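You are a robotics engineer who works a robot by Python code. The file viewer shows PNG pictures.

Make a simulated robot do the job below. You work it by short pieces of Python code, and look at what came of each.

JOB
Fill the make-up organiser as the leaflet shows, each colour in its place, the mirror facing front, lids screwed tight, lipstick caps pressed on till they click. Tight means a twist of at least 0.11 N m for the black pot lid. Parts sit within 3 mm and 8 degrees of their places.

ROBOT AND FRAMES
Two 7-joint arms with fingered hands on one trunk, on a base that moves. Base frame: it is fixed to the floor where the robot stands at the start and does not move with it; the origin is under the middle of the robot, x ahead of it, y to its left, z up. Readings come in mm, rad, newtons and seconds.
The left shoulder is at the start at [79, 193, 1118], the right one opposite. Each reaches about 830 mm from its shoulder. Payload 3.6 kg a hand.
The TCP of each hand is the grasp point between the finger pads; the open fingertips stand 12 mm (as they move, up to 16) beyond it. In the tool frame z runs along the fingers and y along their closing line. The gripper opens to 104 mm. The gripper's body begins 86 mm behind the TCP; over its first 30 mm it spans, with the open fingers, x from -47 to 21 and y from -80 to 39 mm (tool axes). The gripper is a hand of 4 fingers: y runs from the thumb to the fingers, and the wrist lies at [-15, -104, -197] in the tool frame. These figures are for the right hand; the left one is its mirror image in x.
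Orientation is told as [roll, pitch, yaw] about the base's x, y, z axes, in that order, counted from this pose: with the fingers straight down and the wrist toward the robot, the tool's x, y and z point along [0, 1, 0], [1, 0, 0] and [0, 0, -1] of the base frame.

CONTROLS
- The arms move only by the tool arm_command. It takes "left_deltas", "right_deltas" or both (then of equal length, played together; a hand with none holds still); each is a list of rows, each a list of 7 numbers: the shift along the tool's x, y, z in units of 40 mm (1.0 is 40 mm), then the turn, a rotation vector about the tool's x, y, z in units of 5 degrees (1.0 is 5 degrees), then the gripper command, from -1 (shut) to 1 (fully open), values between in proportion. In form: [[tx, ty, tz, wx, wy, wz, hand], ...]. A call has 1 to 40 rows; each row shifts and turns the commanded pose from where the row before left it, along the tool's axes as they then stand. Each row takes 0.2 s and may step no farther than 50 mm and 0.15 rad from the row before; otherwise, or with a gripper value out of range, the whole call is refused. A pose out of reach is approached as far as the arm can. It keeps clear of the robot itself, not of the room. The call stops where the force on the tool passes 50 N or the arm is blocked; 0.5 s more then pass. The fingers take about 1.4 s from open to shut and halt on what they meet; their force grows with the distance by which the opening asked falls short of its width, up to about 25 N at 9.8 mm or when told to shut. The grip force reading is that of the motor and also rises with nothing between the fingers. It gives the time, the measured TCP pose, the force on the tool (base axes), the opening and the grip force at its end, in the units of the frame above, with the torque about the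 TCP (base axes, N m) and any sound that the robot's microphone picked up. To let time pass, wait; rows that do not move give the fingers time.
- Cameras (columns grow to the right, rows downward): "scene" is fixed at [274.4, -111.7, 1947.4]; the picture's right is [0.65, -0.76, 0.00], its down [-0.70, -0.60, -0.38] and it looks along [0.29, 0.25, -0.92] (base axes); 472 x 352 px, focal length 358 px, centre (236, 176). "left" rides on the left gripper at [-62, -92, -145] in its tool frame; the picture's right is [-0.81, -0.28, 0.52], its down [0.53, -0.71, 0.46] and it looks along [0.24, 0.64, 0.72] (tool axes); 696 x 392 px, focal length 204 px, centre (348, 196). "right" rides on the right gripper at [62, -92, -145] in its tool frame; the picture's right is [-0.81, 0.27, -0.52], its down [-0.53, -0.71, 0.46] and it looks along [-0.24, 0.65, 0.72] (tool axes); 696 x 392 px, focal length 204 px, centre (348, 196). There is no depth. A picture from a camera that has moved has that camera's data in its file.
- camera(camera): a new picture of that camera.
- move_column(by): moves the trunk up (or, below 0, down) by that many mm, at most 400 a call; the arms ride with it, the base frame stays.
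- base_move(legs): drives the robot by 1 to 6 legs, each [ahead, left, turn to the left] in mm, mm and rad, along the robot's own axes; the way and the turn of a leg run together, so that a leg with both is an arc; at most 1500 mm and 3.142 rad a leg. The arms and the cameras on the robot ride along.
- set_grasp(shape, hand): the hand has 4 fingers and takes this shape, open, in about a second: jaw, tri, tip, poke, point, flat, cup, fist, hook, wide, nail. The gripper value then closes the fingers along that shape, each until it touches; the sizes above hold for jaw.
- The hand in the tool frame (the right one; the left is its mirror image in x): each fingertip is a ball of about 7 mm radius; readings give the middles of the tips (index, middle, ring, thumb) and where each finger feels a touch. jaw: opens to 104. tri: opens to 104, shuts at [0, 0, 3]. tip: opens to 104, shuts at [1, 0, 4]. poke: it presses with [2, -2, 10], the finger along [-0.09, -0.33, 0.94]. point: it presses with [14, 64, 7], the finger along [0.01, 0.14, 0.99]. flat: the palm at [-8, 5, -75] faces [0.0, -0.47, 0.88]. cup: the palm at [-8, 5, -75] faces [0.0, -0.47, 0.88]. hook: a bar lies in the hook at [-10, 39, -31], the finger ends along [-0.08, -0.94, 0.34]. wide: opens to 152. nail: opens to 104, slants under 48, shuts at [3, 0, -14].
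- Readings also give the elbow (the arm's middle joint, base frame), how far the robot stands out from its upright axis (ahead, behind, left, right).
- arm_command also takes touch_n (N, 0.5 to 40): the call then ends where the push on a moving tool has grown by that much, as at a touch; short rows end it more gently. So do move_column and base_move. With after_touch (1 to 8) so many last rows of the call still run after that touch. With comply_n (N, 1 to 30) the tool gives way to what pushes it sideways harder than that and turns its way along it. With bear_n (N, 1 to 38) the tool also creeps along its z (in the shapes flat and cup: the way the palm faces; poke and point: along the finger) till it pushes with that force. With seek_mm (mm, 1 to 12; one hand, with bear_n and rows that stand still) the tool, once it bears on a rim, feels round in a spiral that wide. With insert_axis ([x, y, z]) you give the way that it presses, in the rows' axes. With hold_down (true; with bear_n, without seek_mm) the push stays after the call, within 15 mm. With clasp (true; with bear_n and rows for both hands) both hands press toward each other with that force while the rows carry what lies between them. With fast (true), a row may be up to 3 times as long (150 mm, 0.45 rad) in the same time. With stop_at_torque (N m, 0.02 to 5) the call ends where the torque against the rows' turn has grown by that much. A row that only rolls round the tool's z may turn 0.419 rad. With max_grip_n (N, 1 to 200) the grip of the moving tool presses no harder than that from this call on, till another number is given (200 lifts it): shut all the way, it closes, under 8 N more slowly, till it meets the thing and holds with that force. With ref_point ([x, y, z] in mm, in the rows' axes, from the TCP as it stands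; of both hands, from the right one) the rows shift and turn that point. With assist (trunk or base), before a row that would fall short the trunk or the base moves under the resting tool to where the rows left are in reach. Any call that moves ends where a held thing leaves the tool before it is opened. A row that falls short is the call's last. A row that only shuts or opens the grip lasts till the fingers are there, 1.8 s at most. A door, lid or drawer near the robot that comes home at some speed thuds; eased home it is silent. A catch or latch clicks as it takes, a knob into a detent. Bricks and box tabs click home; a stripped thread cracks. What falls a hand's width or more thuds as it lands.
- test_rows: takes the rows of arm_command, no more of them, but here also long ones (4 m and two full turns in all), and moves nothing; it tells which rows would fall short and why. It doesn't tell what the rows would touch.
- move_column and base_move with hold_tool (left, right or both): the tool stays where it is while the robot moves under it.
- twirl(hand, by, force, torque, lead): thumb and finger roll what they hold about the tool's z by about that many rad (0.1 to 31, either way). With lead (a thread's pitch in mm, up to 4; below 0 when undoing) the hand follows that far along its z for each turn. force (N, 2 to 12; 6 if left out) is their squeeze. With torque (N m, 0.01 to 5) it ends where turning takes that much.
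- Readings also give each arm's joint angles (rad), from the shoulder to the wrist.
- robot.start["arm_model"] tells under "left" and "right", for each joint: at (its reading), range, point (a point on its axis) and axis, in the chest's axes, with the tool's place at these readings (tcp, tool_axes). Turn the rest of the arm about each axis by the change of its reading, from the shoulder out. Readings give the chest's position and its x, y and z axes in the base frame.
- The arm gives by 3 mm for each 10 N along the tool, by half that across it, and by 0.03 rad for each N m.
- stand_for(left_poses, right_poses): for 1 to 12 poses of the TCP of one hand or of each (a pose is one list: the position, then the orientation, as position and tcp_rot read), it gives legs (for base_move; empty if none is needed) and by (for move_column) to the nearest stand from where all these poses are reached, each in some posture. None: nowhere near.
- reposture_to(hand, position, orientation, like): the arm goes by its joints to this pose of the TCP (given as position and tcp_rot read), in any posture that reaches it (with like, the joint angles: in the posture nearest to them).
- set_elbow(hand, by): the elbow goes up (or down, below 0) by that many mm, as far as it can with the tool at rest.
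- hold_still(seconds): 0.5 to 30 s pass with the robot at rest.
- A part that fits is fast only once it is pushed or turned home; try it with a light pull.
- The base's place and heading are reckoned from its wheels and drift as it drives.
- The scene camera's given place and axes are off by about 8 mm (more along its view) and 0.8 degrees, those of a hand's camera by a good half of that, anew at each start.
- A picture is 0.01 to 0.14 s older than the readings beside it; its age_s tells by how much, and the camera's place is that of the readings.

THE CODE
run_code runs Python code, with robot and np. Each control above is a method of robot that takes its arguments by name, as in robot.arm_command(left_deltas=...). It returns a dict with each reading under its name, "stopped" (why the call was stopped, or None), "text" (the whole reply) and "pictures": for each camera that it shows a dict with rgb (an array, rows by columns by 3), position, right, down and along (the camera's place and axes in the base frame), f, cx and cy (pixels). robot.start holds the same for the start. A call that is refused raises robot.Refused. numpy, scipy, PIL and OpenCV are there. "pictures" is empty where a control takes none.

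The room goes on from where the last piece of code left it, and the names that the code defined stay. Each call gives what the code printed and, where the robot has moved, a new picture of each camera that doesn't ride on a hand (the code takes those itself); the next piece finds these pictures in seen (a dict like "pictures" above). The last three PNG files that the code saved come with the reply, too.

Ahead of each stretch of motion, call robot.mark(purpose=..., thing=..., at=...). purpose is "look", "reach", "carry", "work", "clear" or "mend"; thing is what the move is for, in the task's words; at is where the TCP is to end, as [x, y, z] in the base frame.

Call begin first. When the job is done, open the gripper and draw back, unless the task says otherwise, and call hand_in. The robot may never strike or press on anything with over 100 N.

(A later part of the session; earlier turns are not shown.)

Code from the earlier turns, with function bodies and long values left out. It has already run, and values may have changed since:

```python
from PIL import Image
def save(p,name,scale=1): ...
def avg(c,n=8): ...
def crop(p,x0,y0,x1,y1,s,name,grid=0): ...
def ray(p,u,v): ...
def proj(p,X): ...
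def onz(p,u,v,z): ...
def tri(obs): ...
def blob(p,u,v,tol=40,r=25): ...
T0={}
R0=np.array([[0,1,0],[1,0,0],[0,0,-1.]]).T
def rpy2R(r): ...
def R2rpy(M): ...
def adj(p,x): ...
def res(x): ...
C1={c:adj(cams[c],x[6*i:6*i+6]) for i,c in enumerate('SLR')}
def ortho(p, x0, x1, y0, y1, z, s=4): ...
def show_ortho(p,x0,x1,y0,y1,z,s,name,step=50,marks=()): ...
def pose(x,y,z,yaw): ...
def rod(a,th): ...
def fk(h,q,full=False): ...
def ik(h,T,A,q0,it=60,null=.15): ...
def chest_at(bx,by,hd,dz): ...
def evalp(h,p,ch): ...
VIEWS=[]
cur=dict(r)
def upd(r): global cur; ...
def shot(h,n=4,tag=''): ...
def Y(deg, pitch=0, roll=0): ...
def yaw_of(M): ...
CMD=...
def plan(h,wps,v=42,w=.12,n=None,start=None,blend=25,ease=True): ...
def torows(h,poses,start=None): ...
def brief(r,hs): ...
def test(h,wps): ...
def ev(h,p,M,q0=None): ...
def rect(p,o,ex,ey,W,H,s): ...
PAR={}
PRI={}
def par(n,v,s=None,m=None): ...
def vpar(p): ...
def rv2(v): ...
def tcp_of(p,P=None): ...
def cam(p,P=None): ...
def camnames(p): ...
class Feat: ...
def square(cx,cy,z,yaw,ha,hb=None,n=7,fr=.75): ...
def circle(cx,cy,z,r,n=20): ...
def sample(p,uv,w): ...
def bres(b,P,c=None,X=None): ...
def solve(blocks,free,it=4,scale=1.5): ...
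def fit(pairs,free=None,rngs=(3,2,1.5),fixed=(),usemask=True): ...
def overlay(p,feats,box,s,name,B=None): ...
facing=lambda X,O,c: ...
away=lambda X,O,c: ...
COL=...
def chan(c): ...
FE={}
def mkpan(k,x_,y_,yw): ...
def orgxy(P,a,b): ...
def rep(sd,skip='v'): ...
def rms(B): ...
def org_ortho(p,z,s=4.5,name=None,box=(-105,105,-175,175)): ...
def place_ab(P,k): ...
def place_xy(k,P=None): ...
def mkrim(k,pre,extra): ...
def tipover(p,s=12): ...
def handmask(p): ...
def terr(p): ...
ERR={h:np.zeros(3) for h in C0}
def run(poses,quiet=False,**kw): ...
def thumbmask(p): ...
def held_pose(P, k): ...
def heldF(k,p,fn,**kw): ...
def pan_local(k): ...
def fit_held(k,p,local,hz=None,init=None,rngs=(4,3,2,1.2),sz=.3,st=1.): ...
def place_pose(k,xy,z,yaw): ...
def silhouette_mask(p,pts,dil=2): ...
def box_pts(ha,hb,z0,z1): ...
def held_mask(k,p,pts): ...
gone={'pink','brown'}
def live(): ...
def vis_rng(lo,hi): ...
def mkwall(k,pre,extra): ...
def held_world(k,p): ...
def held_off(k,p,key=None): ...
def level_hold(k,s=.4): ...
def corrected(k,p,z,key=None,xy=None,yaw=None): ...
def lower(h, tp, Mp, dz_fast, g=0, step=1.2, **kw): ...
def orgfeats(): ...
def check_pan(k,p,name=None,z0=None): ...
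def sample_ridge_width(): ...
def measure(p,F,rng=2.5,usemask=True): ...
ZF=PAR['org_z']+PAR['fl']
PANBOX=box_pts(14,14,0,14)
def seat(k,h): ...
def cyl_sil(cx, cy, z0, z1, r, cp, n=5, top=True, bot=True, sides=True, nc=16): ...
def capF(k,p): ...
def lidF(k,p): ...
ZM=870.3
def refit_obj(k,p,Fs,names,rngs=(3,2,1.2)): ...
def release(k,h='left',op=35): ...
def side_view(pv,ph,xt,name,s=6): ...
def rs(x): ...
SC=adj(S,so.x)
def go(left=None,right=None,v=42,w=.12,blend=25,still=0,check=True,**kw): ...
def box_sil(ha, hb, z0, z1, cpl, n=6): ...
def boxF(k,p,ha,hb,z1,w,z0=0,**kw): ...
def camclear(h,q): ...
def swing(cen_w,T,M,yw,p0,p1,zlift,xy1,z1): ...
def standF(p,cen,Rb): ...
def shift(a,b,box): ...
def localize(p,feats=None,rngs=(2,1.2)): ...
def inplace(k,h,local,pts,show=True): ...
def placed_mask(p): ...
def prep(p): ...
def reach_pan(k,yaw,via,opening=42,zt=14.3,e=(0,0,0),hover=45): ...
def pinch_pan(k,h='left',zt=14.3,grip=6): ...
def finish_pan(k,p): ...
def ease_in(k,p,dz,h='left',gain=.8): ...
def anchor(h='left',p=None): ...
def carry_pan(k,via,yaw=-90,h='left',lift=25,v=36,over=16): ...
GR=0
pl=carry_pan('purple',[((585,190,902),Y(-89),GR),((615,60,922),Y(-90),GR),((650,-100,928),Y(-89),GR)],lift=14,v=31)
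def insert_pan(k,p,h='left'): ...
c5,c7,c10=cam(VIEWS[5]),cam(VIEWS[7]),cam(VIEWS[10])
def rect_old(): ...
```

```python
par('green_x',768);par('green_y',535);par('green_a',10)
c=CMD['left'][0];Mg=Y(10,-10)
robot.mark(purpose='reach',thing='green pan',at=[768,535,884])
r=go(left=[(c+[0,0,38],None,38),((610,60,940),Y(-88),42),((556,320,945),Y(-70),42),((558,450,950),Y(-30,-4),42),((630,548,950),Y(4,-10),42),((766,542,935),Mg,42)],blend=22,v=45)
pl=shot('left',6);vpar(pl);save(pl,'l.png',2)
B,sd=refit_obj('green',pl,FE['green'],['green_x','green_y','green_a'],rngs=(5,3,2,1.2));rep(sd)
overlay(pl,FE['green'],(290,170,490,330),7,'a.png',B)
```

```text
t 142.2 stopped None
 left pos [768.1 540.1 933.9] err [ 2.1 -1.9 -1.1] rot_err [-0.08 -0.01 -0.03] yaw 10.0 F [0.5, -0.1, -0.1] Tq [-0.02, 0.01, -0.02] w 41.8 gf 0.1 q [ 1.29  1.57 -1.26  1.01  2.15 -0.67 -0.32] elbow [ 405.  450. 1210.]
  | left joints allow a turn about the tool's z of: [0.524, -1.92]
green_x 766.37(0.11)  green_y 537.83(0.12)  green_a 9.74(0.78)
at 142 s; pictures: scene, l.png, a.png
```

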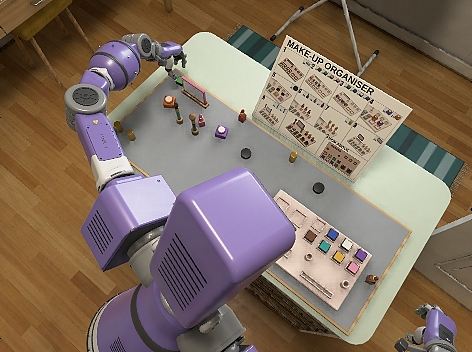

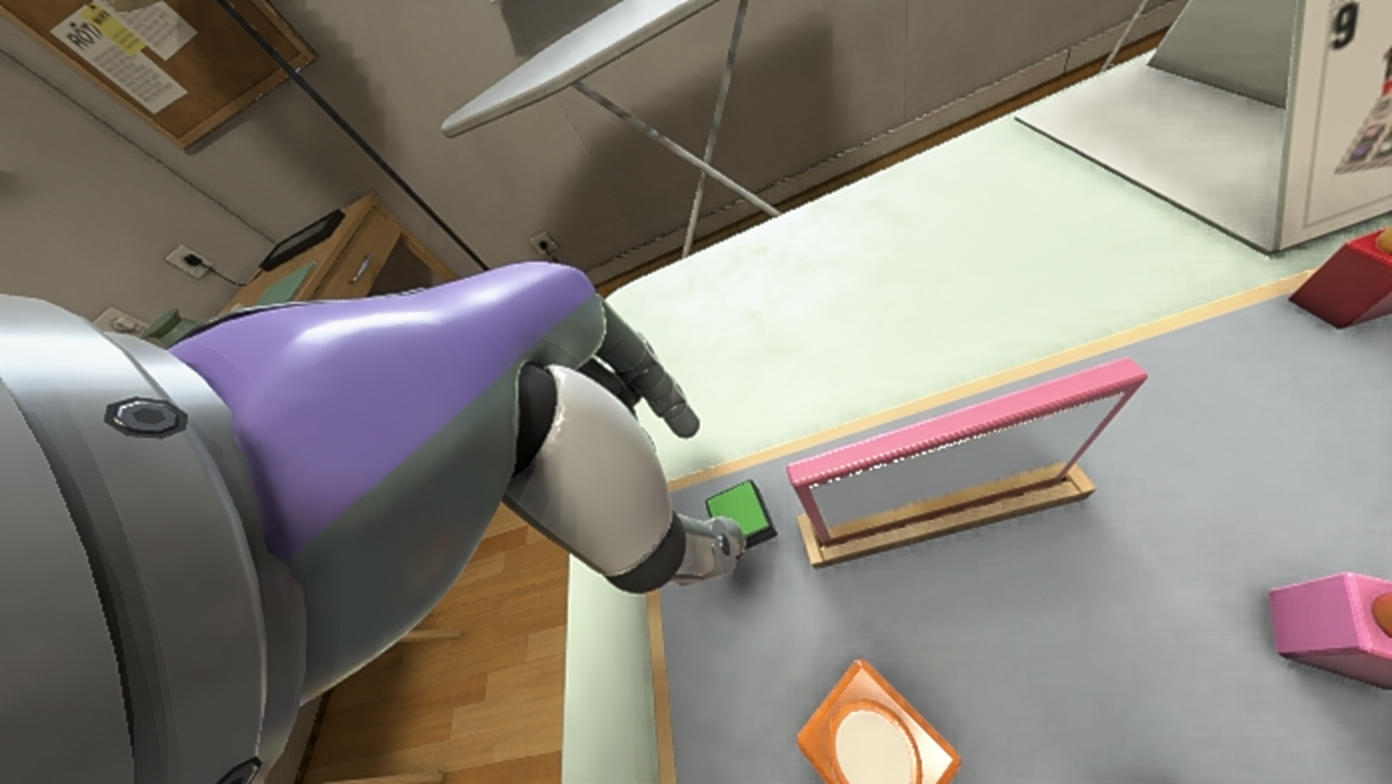

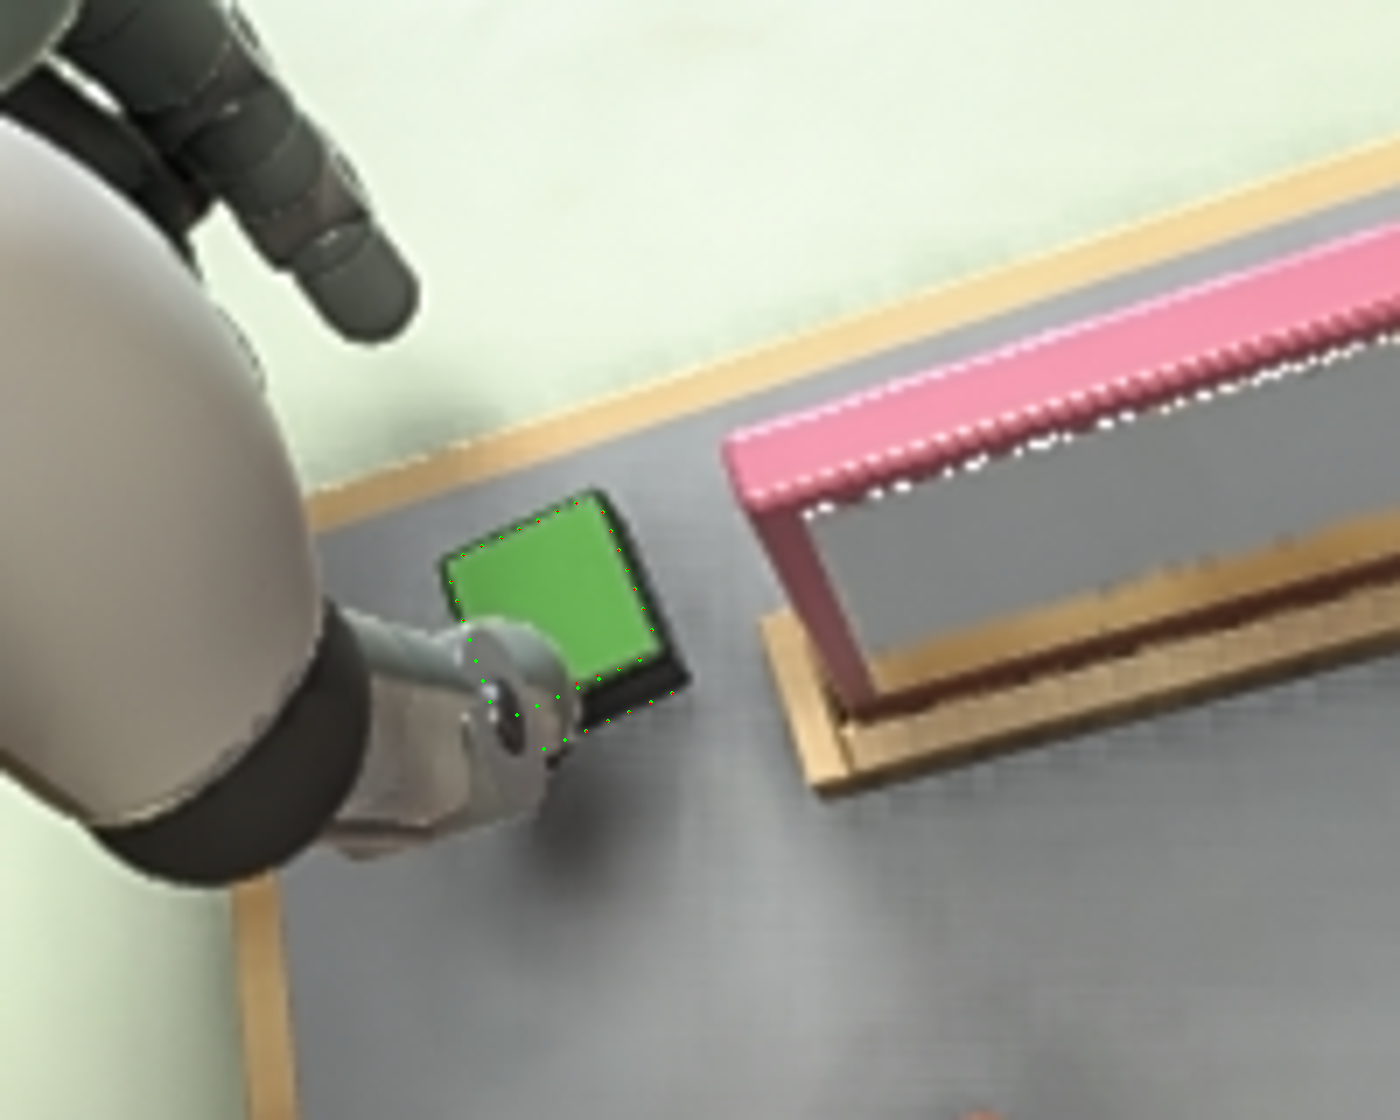

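```python
def hold_init(k,p,pos,yaw,sz=.3,st=.3,sxy=3):
    T,M=tcp_of(p);t=M.T@(np.array(pos,float)-T);Ro=M.T@rod([0,0,1],np.radians(yaw))
    up=Ro[:,2];ax=np.cross([0,0,-1.],up);s=np.linalg.norm(ax);rv=ax/s*np.arcsin(s) if s>1e-9 else np.zeros(3)
    Rz=R0@rv2(rv).T@Ro;a=np.degrees(np.arctan2(Rz[1,0],Rz[0,0]))
    par(k+'_hx',t[0],sxy);par(k+'_hy',t[1],sxy);par(k+'_hz',t[2],sz);par(k+'_ha',a,8);par(k+'_hrx',np.degrees(rv[0]),st);par(k+'_hry',np.degrees(rv[1]),st)
def level_hold(k,s=.4):
    for n in('rx','ry'): PRI[k+'_h'+n]=(PRI[k+'_h'+n][0],s)
def near_yaw(a,ref): return ref+(a-ref+45)%90-45
T,M=tcp_of(pl);ERR['left']=T-CMD['left'][0];Mg=Y(PAR['green_a'],-6);CT=np.array([0,-1,3.4])
tg=np.array([PAR['green_x'],PAR['green_y'],ZM+10.3])-Mg@CT-ERR['left'];Mc=Mg@M.T@CMD['left'][1]
r=go(left=[(tg+[0,0,.3],Mc,42)],v=16)
p=shot('left',4);vpar(p);B,sd=refit_obj('green',p,FE['green'],['green_x','green_y','green_a']);T,M=tcp_of(p)
d=np.array([PAR['green_x'],PAR['green_y'],ZM+10.3])-(T+M@CT);print('corr',d);assert np.linalg.norm(d)<4
c=CMD['left'];r=run({'left':[(c[0]+d,c[1],35),(c[0]+d,c[1],0)] if np.abs(d).max()>.6 else [(c[0],c[1],0)]},max_grip_n=12)
p=shot('left',4);vpar(p);gone.add('green');print(cur['left_fingertips'])
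hold_init('green',p,(PAR['green_x'],PAR['green_y'],ZM),PAR['green_a']);Fs,B=fit_held('green',p,pan_local('green'));level_hold('green')
overlay(p,Fs,(295,175,455,295),8,'a.png',B)
```

```text
t 143.8 stopped None
 left pos [767.5 538.3 883.9] err [ 2.09 -2.34 -0.88] rot_err [-0.13  0.21  0.09] yaw 9.9 F [0.3, 0.0, 0.0] Tq [0.0, 0.0, 0.0] w 41.8 gf 0.0 q [ 1.22  1.51 -1.3   1.    2.14 -0.53 -0.33] elbow [ 414.  450. 1192.]
  | left joints allow a turn about the tool's z of: [0.524, 0.0]
corr [ 1.53 -1.06 -0.65]
t 145.5 stopped None
 left pos [768.6 538.2 882.6] err [ 1.66 -1.38 -1.52] rot_err [-0.13  0.21  0.09] yaw 9.9 F [0.2, 0.3, 0.1] Tq [-0.04, 0.03, -0.02] w 23.7 gf 12.0 q [ 1.22  1.5  -1.3   0.99  2.14 -0.54 -0.33] elbow [ 417.  447. 1193.]
  | left_touch: [[-0.4, 12.8, 3.8], -, -, [0.4, -15.1, 3.1]]
  | left joints allow a turn about the tool's z of: [0.349, 0.0]
[[-0.3, 16.6, 4.2], [8.9, -4.3, -53.1], [24.9, -6.8, -60.9], [0.1, -19.6, 2.6]]
green in hand: x 0.94(0.17) y -0.74(0.23) z 12.74(0.29) a -0.48(0.72) rx -0.17(0.29) ry 5.99(0.30) n 21 res 0.11
at 145 s; pictures: scene, a.png
```

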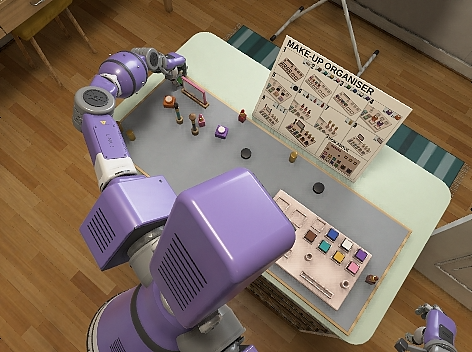

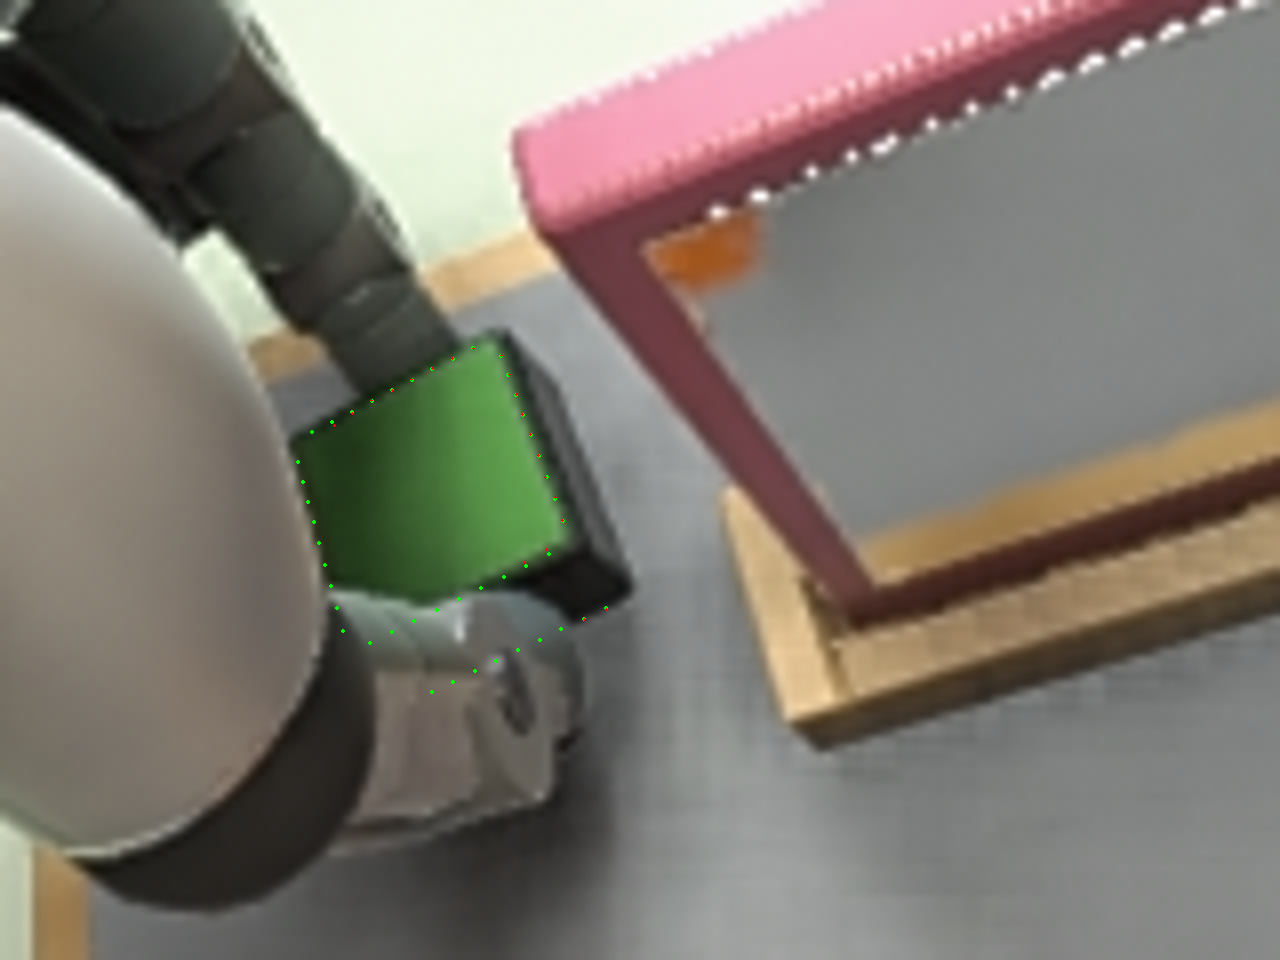

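```python
ERRP=np.array([0,-1.2,-1.5])
pl=carry_pan('green',[((735,552,922),Y(8,-6),GR),((630,550,920),Y(0,-6),GR),((558,455,908),Y(-35,-6),GR),((556,320,904),Y(-68,-6),GR),((590,170,906),Y(-86,-6),GR),((622,55,924),Y(-88,-6),GR)],lift=30,v=31)
```

```text
t 152.5 stopped None
 left pos [ 650.9 -155.4  912.2] err [-1.03 -3.33 -0.57] rot_err [-0.16 -0.16 -0.22] yaw -87.7 F [0.5, -0.5, 0.9] Tq [-0.01, -0.04, -0.01] w 23.9 gf 11.5 q [ 1.71  0.55 -1.56  1.64  1.58 -0.85 -0.24] elbow [ 595.  224. 1147.]
  | left_touch: [[-0.6, 12.7, 3.7], -, -, [-0.6, -15.1, 3.0]]
  | left joints allow a turn about the tool's z of: [1.745, -3.316]
{80: (241, 0.17)}
green in hand: x 1.36(0.18) y -0.74(0.23) z 12.74(0.29) a 0.19(0.69) rx -0.25(0.38) ry 5.96(0.39) n 21 res 0.11
off from place [ 0.94 -0.88]  z 899.5  yaw off 0.53 tilt [-0.24  0.12]
[0.77, 1.22, -0.42, 2.53, -0.83, 0.39] [[-0.3, 16.6, 4.2], [8.4, -1.4, -59.1], [25.1, -4.0, -66.2], [0.1, -19.6, 2.6]]
at 153 s; pictures: scene, a.png
```

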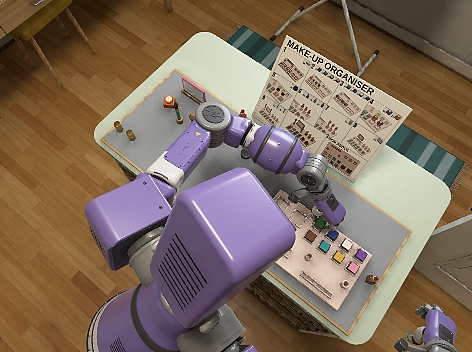

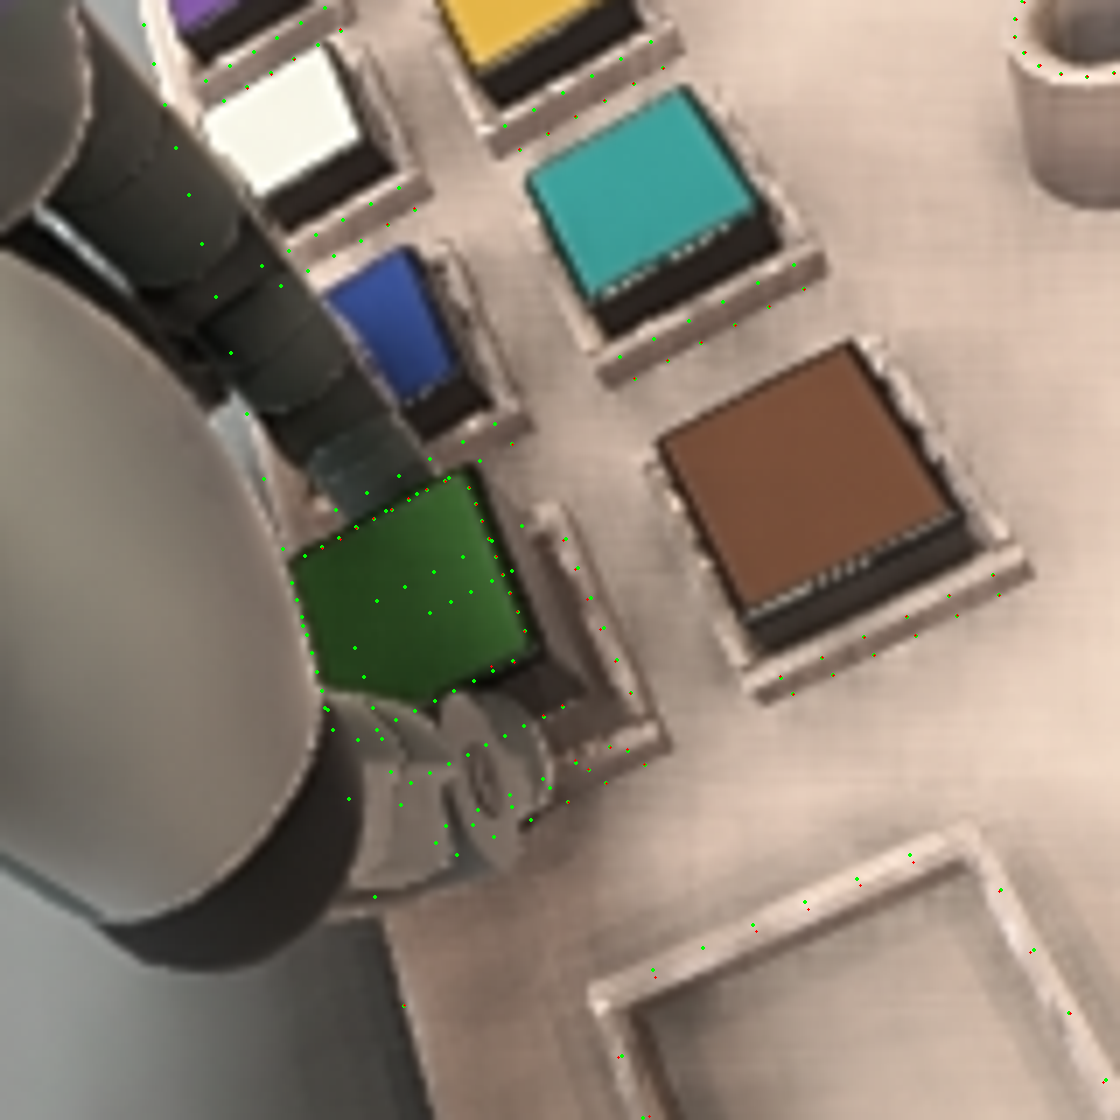

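```python
print(finish_pan('green',pl))
```

```text
off from place [ 0.94 -0.88]  z 899.5  yaw off 0.53 tilt [-0.24  0.12]
t 154.3 stopped stopped in row 5 (left hand): the force on the tool changed by as much as was asked; the commanded pose now lies on the row's line, as far along as the tool got
 left pos [ 650.3 -152.4  902.9] err [-0.74 -1.18 -0.49] rot_err [-0.19  0.19 -0.14] yaw -88.1 F [-0.1, -0.2, 1.5] Tq [-0.04, -0.02, 0.0] w 23.6 gf 12.1 q [ 1.69  0.55 -1.55  1.62  1.59 -0.84 -0.27] elbow [ 594.  221. 1139.]
  | left_touch: [[0.2, 14.0, 4.8], -, -, [0.6, -15.0, 2.8]]
  | left joints allow a turn about the tool's z of: [1.745, -3.316]
  | stopped in row 5 (left hand): the force on the tool changed by as much as was asked; the commanded pose now lies on the row's line, as far along as the tool got
{81: (222, 0.21)}
green in hand: x 1.34(0.18) y -0.71(0.24) z 12.69(0.29) a -0.03(0.70) rx -0.12(0.39) ry 5.97(0.39) n 21 res 0.08
off from place [0.01 0.68]  z 890.3  yaw off -0.15 tilt [0.38 0.06]
green seat: off [0.1 0. ] dz -0.1 yaw -0.3 tilt 0.4 0.8
True
at 156 s; pictures: scene, a.png
```

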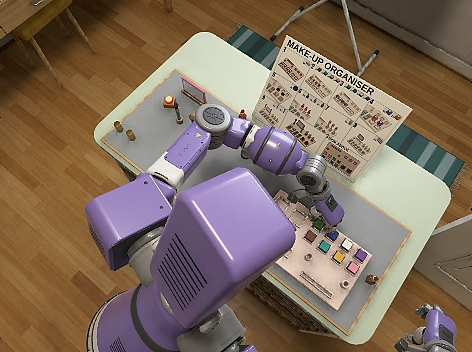

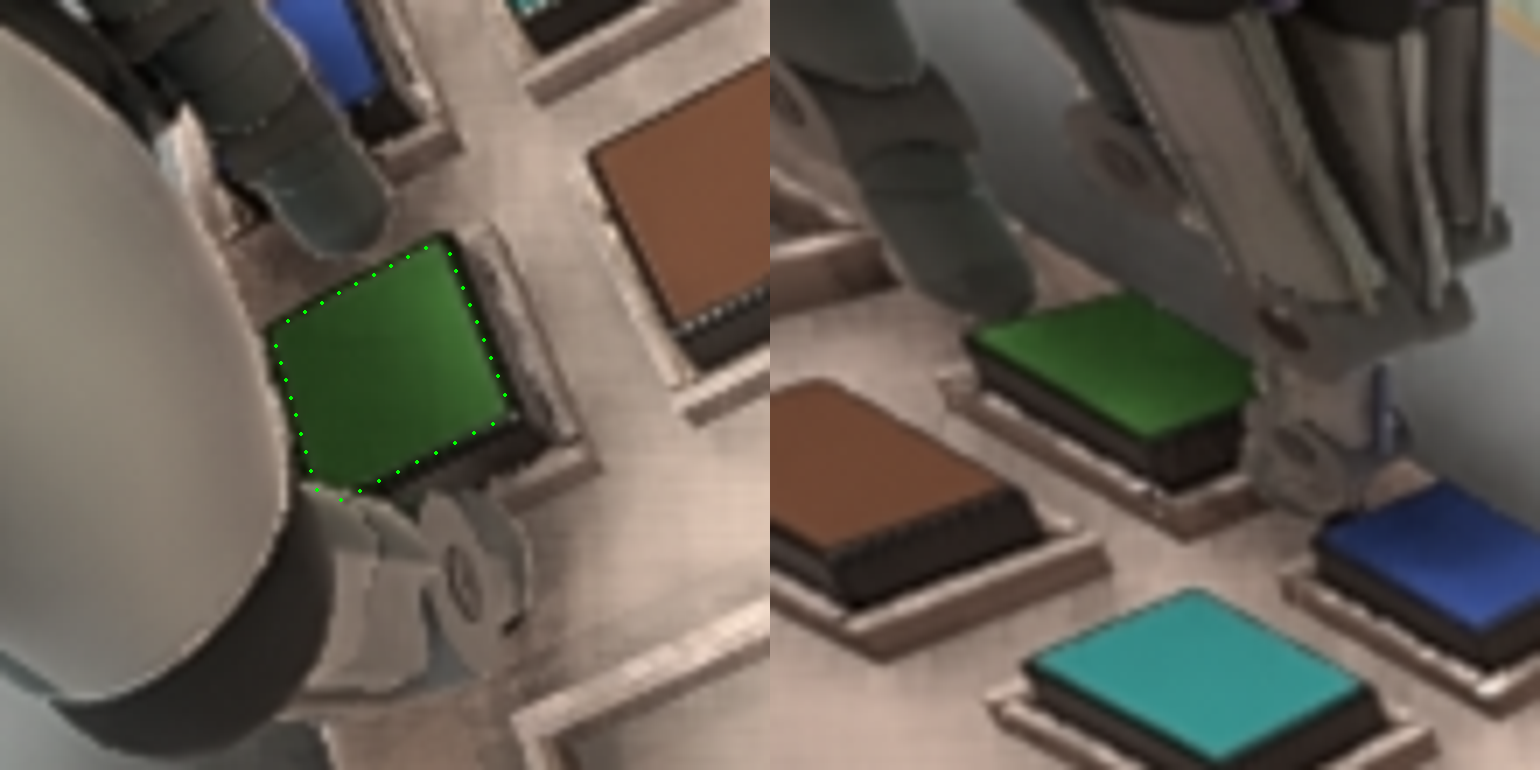

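```python
COL.update(ppot=(130,70,165),opot=(225,115,45))
par('pot_s',19,1.5);par('pot_h',22,3);par('crm_r',12.3,2);par('crm_h',31,3);par('nk_r',14,2)
par('ppot_x',703.3);par('ppot_y',287.1);par('ppot_a',20);par('opot_x',674);par('opot_y',503.5);par('opot_a',35)
def sq_outline(cpl,sn,hn,z0=0.,n=6,top=True):
    # returns fn(P) for the outline of a square prism with parameter names sn (half size), hn (height)
    X,Tn,O=box_sil(PAR[sn],PAR[sn],z0,PAR[hn],cpl,n);s0,h0=PAR[sn],PAR[hn]
    if not top: k=X[:,2]<h0-.01;X,Tn,O=X[k],Tn[k],O[k]
    return lambda P:(X*np.array([P[sn]/s0,P[sn]/s0,P[hn]/h0]),Tn,O)
def onmat(k,fn,names,**kw):
    def f(P):
        Z=rod([0,0,1],np.radians(P[k+'_a']));X,Tn,O=fn(P);return np.array([P[k+'_x'],P[k+'_y'],ZM])+X@Z.T,Tn@Z.T,O@Z.T
    return Feat(k,[k+'_x',k+'_y',k+'_a']+names,f,**kw)
def loc_cam(k,p): return rod([0,0,1],np.radians(PAR[k+'_a'])).T@(cam(p)['position']-[PAR[k+'_x'],PAR[k+'_y'],ZM])
def pot_local(k,cpl):
    return [(sq_outline(cpl,'pot_s','pot_h',n=8),dict(w=chan(COL[k])-.12,minc=4)),(lambda P:circle(0,0,P['crm_h'],P['crm_r'],24),dict(w=np.array([0,.7,.3]),minc=12))]
def potF(k,p):
    L_=pot_local(k,loc_cam(k,p));return [onmat(k,L_[0][0],['pot_s','pot_h'],**L_[0][1]),onmat(k,L_[1][0],['crm_r','crm_h'],**L_[1][1])]
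ids={'ppot':[5,6,7,10],'opot':[5,77,78]}
for i in(77,78,79): print(i,VIEWS[i]['T'])
for rr in((4,3),(2,1.2)):
    pairs=[(VIEWS[i],F) for k in ids for i in ids[k] for F in potF(k,VIEWS[i])]
    B,sd=fit(pairs,free=[k+n for k in ids for n in('_x','_y','_a')]+['pot_s','pot_h','crm_r','crm_h'],rngs=rr)
rep(sd);rms(B)
ims=[]
for k,i in(('ppot',6),('ppot',7),('opot',77),('opot',78)):
    uv=proj(cam(VIEWS[i]),[PAR[k+'_x'],PAR[k+'_y'],885]);w=30 if k=='ppot' else 60;x0,y0=int(uv[0]-w),int(uv[1]-w)
    ims.append(np.array(overlay(VIEWS[i],potF(k,VIEWS[i]),(x0,y0,x0+2*w,y0+2*w),300/w,None,B)))
Image.fromarray(np.vstack([np.hstack(ims[:2]),np.hstack(ims[2:])])).save('a.png')
```

```text
77 [768.1 540.1 933.9]
78 [767.5 538.3 883.9]
79 [768.6 538.2 882.6]
ppot_x 704.10(0.11)  ppot_y 286.99(0.08)  ppot_a 21.50(0.63)  opot_x 674.95(0.07)  opot_y 504.56(0.05)  opot_a 34.65(0.28)  pot_s 17.60(0.05)  pot_h 22.44(0.29)  crm_r 11.39(0.05)  crm_h 29.73(0.16)
{5: (111, 0.24), 6: (60, 0.23), 7: (30, 0.19), 10: (19, 0.18), 77: (37, 0.3), 78: (22, 0.1)}
at 156 s; pictures: a.png
```

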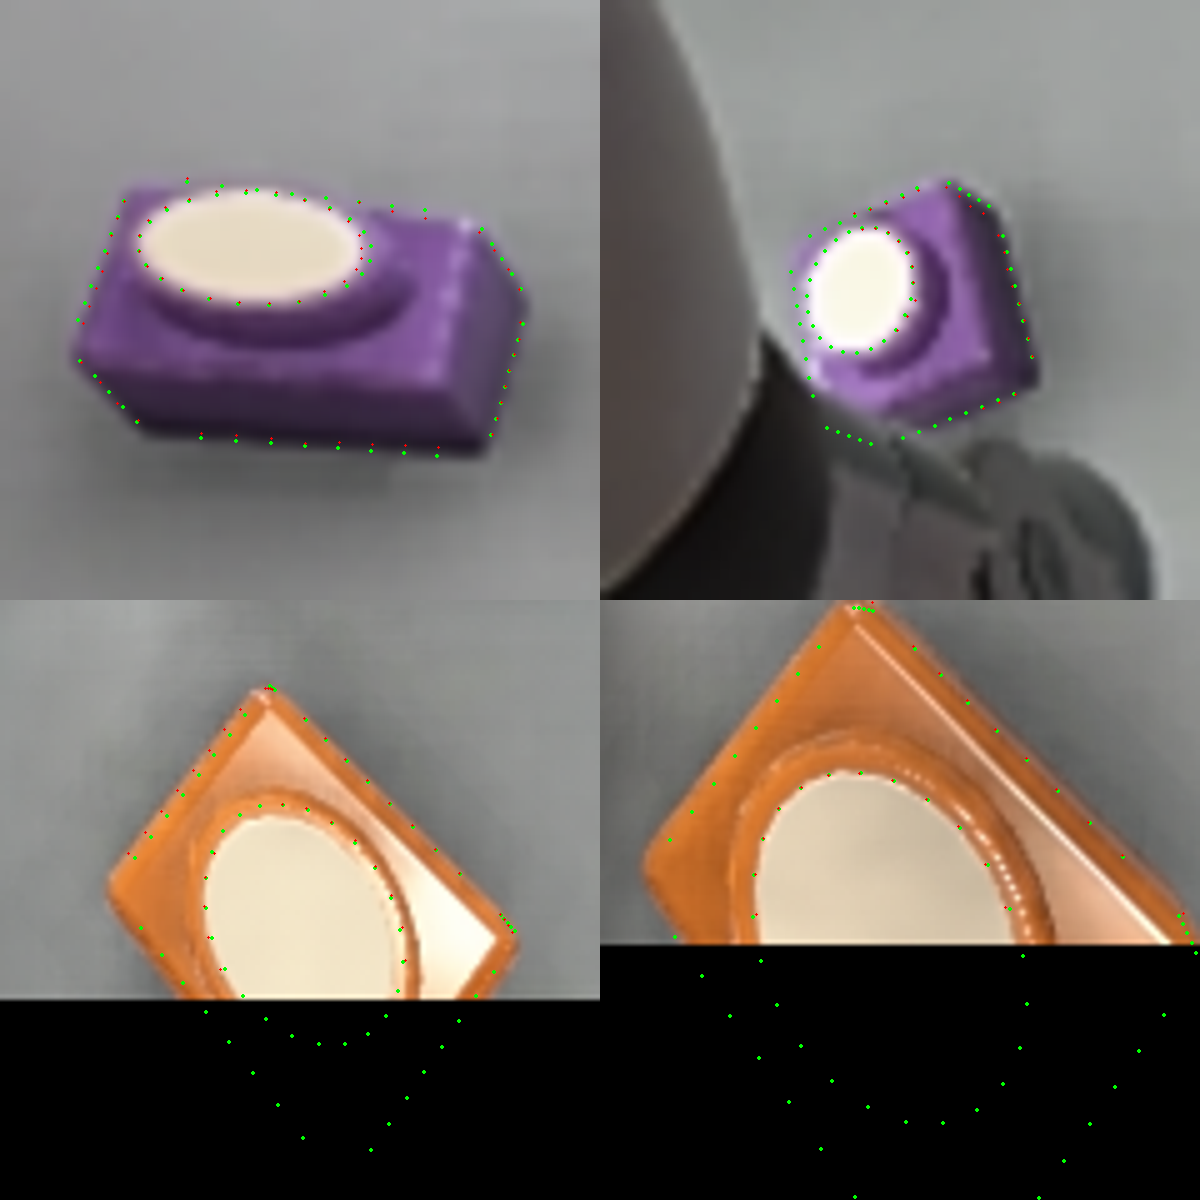

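```python
def reach_obj(k,name,M,zc,via,opening,hover,e=(0,0,0),h='left',v=42,cy=-1.):
    tg=np.array([PAR[k+'_x'],PAR[k+'_y'],ZM+zc])-M@np.array([0,cy,3.4])
    robot.mark(purpose='reach',thing=name,at=list(tg));tg=tg-e
    return go(**{h:via+[(tg+[0,0,hover],M,opening),(tg+[0,0,.5],M,opening)]},blend=18,v=v)
def pinch_obj(k,Ffn,local,zc,pre,h='left',grip=12,square_=True,cy=-1.,box=(285,165,415,295),free=None):
    p=shot(h,4);vpar(p);Fs=Ffn(k,p);B,sd=refit_obj(k,p,Fs,free or [k+'_x',k+'_y']+([k+'_a'] if square_ else []));T,M=tcp_of(p)
    d=np.array([PAR[k+'_x'],PAR[k+'_y'],ZM+zc])-(T+M@np.array([0,cy,3.4]));da=(PAR[k+'_a']-yaw_of(M)+45)%90-45 if square_ else 0
    print('correction',d,'%.1f'%da,sum(len(b['idx']) for b in B),'res %.2f'%np.median(np.abs(np.concatenate([bres(b,PAR) for b in B]))))
    a=np.array(overlay(p,Fs,box,6,None,B));Image.fromarray(a).save('a.png')
    assert np.linalg.norm(d)<6 and abs(da)<12
    c=CMD[h];q=c[0]+d;Mq=rod([0,0,1],np.radians(np.clip(da,-8,8)))@c[1];fix=np.linalg.norm(d)>1 or abs(da)>2
    r=run({h:[(q,Mq,pre),(q,Mq,0)] if fix else [(c[0],c[1],0)]},max_grip_n=grip)
    p=shot(h,4);vpar(p);gone.add(k);print(cur[h+'_fingertips'])
    hold_init(k,p,(PAR[k+'_x'],PAR[k+'_y'],ZM),near_yaw(PAR[k+'_a'],yaw_of(tcp_of(p)[1])) if square_ else yaw_of(tcp_of(p)[1]))
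    Fs,B=fit_held(k,p,local(k,held_cam(k,p)));level_hold(k)
    Image.fromarray(np.hstack([a,np.array(overlay(p,Fs,box,6,None,B))])).save('a.png');return p
def held_cam(k,p):
    X,W=held_world(k,p);return W.T@(cam(p)['position']-X)
c=CMD['left'][0]
r=reach_obj('ppot','purple pot',Y(PAR['ppot_a']-90),16,[(c+[0,0,38],None,38),((670,60,945),Y(-80),52)],52,48,e=np.array([0,-1.2,-.7]))
p=pinch_obj('ppot',potF,pot_local,16,46,grip=14)
```

```text
t 159.3 stopped None
 left pos [704.5 287.8 889.5] err [ 0.03  0.54 -1.4 ] rot_err [ 0.01 -0.18  0.04] yaw -68.5 F [0.2, 0.4, -0.6] Tq [-0.02, -0.01, 0.01] w 50.0 gf 0.0 q [ 1.41  1.51 -1.4   1.57  2.2  -0.84 -1.23] elbow [ 416.  450. 1196.]
  | left joints allow a turn about the tool's z of: [2.269, -0.524]
correction [ 0.29 -0.15 -0.47] -5.5 32 res 0.20
t 161.0 stopped None
 left pos [704.5 285.6 889.1] err [-0.26 -1.51 -1.33] rot_err [ 0.17 -0.19  0.21] yaw -73.8 F [0.3, -0.6, 0.0] Tq [-0.05, 0.02, -0.01] w 32.4 gf 14.1 q [ 1.41  1.48 -1.38  1.53  2.21 -0.91 -1.32] elbow [ 425.  447. 1191.]
  | left_touch: [[-0.6, 19.0, 3.9], -, -, [0.1, -18.6, 2.9]]
  | left joints allow a turn about the tool's z of: [2.269, -0.524]
[[0.2, 23.1, 4.1], [8.1, -3.8, -53.2], [25.1, -6.5, -60.7], [0.5, -24.4, 2.5]]
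ppot in hand: x -0.27(0.20) y 0.16(0.27) z 19.40(0.29) a -2.19(0.90) rx 0.34(0.27) ry -0.17(0.27) n 25 res 0.26
at 161 s; pictures: scene, a.png
```

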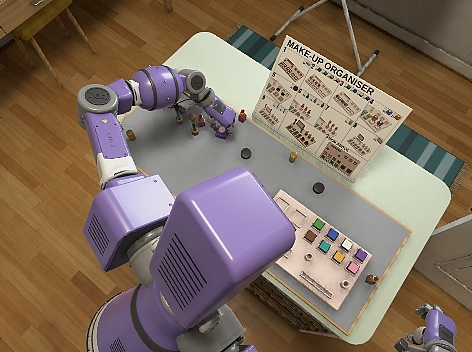

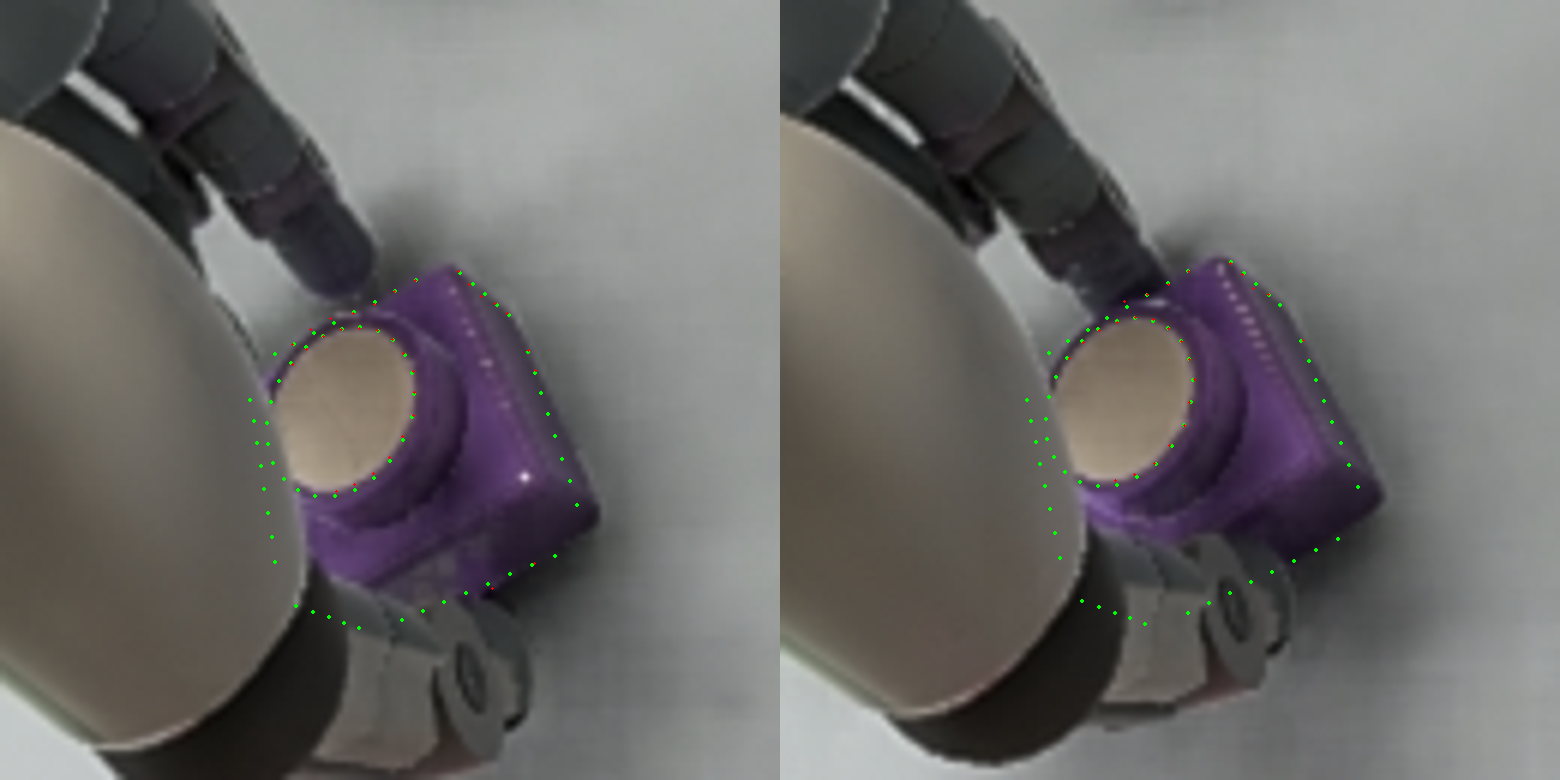

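```python
import inspect
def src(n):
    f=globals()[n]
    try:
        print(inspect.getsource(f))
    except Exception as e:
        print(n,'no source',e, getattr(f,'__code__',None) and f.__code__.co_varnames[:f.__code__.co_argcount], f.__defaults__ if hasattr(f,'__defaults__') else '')
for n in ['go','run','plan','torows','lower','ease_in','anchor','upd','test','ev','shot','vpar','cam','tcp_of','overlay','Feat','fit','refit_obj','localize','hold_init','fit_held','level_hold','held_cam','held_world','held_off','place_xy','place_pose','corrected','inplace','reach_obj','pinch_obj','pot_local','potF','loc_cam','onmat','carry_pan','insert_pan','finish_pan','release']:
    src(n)
```

```text
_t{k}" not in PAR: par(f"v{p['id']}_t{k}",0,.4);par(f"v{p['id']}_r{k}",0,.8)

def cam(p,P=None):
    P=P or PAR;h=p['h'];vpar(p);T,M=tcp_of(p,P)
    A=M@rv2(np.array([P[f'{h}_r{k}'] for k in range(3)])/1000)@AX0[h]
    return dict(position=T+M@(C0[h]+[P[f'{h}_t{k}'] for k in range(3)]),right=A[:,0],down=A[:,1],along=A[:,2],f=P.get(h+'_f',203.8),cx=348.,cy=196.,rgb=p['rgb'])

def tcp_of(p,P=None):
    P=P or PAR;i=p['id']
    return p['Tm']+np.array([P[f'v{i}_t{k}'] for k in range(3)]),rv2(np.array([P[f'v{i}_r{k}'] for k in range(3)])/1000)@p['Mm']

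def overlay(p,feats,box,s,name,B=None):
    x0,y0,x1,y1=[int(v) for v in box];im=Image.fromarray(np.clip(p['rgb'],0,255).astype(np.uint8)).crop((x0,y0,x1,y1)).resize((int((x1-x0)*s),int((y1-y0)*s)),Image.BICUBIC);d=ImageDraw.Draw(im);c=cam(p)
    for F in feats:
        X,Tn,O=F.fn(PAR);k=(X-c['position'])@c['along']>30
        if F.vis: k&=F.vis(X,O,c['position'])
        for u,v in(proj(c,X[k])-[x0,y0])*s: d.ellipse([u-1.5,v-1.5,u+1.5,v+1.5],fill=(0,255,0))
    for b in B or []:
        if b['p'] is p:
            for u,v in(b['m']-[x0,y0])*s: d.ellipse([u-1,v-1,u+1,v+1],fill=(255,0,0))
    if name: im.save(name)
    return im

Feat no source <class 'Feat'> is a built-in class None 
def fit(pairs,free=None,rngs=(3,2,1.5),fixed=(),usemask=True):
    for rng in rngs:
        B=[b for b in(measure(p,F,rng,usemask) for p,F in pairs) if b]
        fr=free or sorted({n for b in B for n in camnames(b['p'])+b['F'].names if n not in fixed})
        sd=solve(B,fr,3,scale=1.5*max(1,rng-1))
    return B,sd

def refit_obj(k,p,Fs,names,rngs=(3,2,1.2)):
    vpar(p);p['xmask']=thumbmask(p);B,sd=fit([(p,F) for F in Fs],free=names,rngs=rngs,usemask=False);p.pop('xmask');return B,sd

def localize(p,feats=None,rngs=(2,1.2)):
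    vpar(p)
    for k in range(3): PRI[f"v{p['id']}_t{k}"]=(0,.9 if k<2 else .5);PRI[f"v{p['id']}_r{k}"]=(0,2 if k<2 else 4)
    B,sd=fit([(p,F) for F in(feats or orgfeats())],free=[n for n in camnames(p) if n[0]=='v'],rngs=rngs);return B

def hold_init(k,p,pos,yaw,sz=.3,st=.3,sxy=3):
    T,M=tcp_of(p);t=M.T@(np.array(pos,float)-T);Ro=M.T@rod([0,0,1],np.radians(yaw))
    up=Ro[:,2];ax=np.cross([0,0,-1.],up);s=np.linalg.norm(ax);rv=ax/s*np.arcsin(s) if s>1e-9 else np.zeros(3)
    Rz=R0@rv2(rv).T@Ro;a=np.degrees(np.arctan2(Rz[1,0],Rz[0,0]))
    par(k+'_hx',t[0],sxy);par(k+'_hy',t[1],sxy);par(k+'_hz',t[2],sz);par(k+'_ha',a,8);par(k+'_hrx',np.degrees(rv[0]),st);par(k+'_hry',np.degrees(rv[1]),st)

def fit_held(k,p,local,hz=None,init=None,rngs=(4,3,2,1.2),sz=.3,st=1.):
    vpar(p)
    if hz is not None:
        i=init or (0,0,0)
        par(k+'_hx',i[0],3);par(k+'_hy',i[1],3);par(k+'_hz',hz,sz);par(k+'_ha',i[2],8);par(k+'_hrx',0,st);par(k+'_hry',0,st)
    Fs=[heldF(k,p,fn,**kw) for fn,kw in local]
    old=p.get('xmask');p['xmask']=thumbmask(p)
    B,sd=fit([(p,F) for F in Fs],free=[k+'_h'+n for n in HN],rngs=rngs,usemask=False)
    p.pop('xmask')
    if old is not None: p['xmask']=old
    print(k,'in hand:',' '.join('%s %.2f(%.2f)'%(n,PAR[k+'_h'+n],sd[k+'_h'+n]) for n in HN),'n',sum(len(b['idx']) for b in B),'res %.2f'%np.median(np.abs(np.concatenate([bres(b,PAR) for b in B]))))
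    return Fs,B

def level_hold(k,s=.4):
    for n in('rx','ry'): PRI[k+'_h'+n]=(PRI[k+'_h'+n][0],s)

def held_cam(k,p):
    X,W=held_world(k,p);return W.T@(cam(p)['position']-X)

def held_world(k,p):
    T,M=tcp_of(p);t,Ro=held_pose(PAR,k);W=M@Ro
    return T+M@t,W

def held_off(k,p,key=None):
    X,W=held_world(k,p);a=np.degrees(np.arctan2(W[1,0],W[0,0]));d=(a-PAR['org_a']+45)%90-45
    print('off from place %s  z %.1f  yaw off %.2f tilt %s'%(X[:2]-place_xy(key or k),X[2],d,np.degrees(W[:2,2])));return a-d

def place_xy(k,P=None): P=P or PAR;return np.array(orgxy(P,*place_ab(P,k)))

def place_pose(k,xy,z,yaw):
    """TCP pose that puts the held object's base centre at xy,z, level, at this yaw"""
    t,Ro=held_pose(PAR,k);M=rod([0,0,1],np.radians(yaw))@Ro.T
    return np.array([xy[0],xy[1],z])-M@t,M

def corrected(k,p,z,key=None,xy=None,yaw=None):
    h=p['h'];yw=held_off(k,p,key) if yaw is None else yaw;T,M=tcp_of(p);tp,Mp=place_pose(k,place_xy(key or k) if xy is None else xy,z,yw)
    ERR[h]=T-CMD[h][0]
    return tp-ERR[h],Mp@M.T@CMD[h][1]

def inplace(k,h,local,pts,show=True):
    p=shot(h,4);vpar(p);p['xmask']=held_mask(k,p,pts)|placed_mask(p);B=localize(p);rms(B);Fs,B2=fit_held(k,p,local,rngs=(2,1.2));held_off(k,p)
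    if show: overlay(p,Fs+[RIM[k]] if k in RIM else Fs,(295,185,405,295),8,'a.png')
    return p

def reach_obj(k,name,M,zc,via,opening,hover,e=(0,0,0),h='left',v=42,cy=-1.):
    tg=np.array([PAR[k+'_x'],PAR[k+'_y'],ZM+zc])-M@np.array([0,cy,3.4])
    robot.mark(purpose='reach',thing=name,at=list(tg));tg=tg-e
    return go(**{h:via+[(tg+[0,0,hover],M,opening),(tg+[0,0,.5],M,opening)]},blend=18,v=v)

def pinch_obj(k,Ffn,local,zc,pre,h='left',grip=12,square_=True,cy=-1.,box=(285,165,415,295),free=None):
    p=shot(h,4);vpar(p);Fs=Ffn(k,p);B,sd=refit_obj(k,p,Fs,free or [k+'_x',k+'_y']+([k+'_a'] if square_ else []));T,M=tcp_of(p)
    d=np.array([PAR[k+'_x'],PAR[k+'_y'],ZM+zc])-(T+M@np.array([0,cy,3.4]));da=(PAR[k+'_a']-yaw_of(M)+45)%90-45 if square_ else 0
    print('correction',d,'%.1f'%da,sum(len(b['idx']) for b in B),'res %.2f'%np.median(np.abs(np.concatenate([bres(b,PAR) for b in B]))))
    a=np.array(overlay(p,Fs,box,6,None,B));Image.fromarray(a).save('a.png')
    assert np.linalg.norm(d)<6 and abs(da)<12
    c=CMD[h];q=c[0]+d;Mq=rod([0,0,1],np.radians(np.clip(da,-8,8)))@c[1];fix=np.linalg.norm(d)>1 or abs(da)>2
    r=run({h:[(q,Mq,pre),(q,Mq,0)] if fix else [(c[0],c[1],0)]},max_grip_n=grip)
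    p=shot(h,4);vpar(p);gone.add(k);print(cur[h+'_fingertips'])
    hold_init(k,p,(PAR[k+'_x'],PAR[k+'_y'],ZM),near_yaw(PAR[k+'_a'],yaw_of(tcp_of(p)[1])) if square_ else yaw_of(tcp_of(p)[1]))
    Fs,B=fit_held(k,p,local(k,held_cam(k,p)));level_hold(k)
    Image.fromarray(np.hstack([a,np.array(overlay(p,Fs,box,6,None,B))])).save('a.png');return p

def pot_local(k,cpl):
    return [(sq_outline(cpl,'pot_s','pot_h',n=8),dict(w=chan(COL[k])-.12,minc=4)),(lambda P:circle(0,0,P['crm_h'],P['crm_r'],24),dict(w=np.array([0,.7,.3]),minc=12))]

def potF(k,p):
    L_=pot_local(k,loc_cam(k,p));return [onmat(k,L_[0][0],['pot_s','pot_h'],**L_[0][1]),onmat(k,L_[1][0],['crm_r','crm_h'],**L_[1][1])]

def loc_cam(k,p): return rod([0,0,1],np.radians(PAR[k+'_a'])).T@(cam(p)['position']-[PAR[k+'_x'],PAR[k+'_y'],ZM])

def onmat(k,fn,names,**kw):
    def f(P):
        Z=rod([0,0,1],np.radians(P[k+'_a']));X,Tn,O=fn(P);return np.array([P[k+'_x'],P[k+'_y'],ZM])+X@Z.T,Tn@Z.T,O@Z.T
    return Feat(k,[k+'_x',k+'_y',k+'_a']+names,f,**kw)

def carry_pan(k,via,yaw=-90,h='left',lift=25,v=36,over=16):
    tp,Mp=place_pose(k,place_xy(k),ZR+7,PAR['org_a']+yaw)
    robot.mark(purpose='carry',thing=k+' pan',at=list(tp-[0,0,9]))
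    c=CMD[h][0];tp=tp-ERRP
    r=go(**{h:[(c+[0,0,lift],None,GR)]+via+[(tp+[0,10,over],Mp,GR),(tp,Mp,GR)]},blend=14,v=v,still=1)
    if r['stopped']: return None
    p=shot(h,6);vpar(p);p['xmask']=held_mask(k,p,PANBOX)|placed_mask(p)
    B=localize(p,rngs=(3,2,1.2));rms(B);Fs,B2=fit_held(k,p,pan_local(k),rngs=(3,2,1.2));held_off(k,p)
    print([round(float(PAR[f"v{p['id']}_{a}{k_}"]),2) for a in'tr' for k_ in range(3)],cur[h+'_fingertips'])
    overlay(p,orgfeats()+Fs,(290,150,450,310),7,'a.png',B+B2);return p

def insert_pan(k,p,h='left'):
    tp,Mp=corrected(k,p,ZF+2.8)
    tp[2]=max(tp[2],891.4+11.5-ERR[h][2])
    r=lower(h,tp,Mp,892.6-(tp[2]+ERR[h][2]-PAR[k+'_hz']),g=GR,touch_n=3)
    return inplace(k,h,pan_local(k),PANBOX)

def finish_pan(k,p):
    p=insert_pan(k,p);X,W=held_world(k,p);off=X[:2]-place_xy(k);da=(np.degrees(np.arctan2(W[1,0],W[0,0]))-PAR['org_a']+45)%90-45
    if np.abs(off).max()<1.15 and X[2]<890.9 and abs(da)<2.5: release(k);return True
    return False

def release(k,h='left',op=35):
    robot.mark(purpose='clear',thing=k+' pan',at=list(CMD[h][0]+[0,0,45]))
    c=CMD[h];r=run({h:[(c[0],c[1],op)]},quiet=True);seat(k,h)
at 161 s; pictures: none, as the robot has not moved
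```

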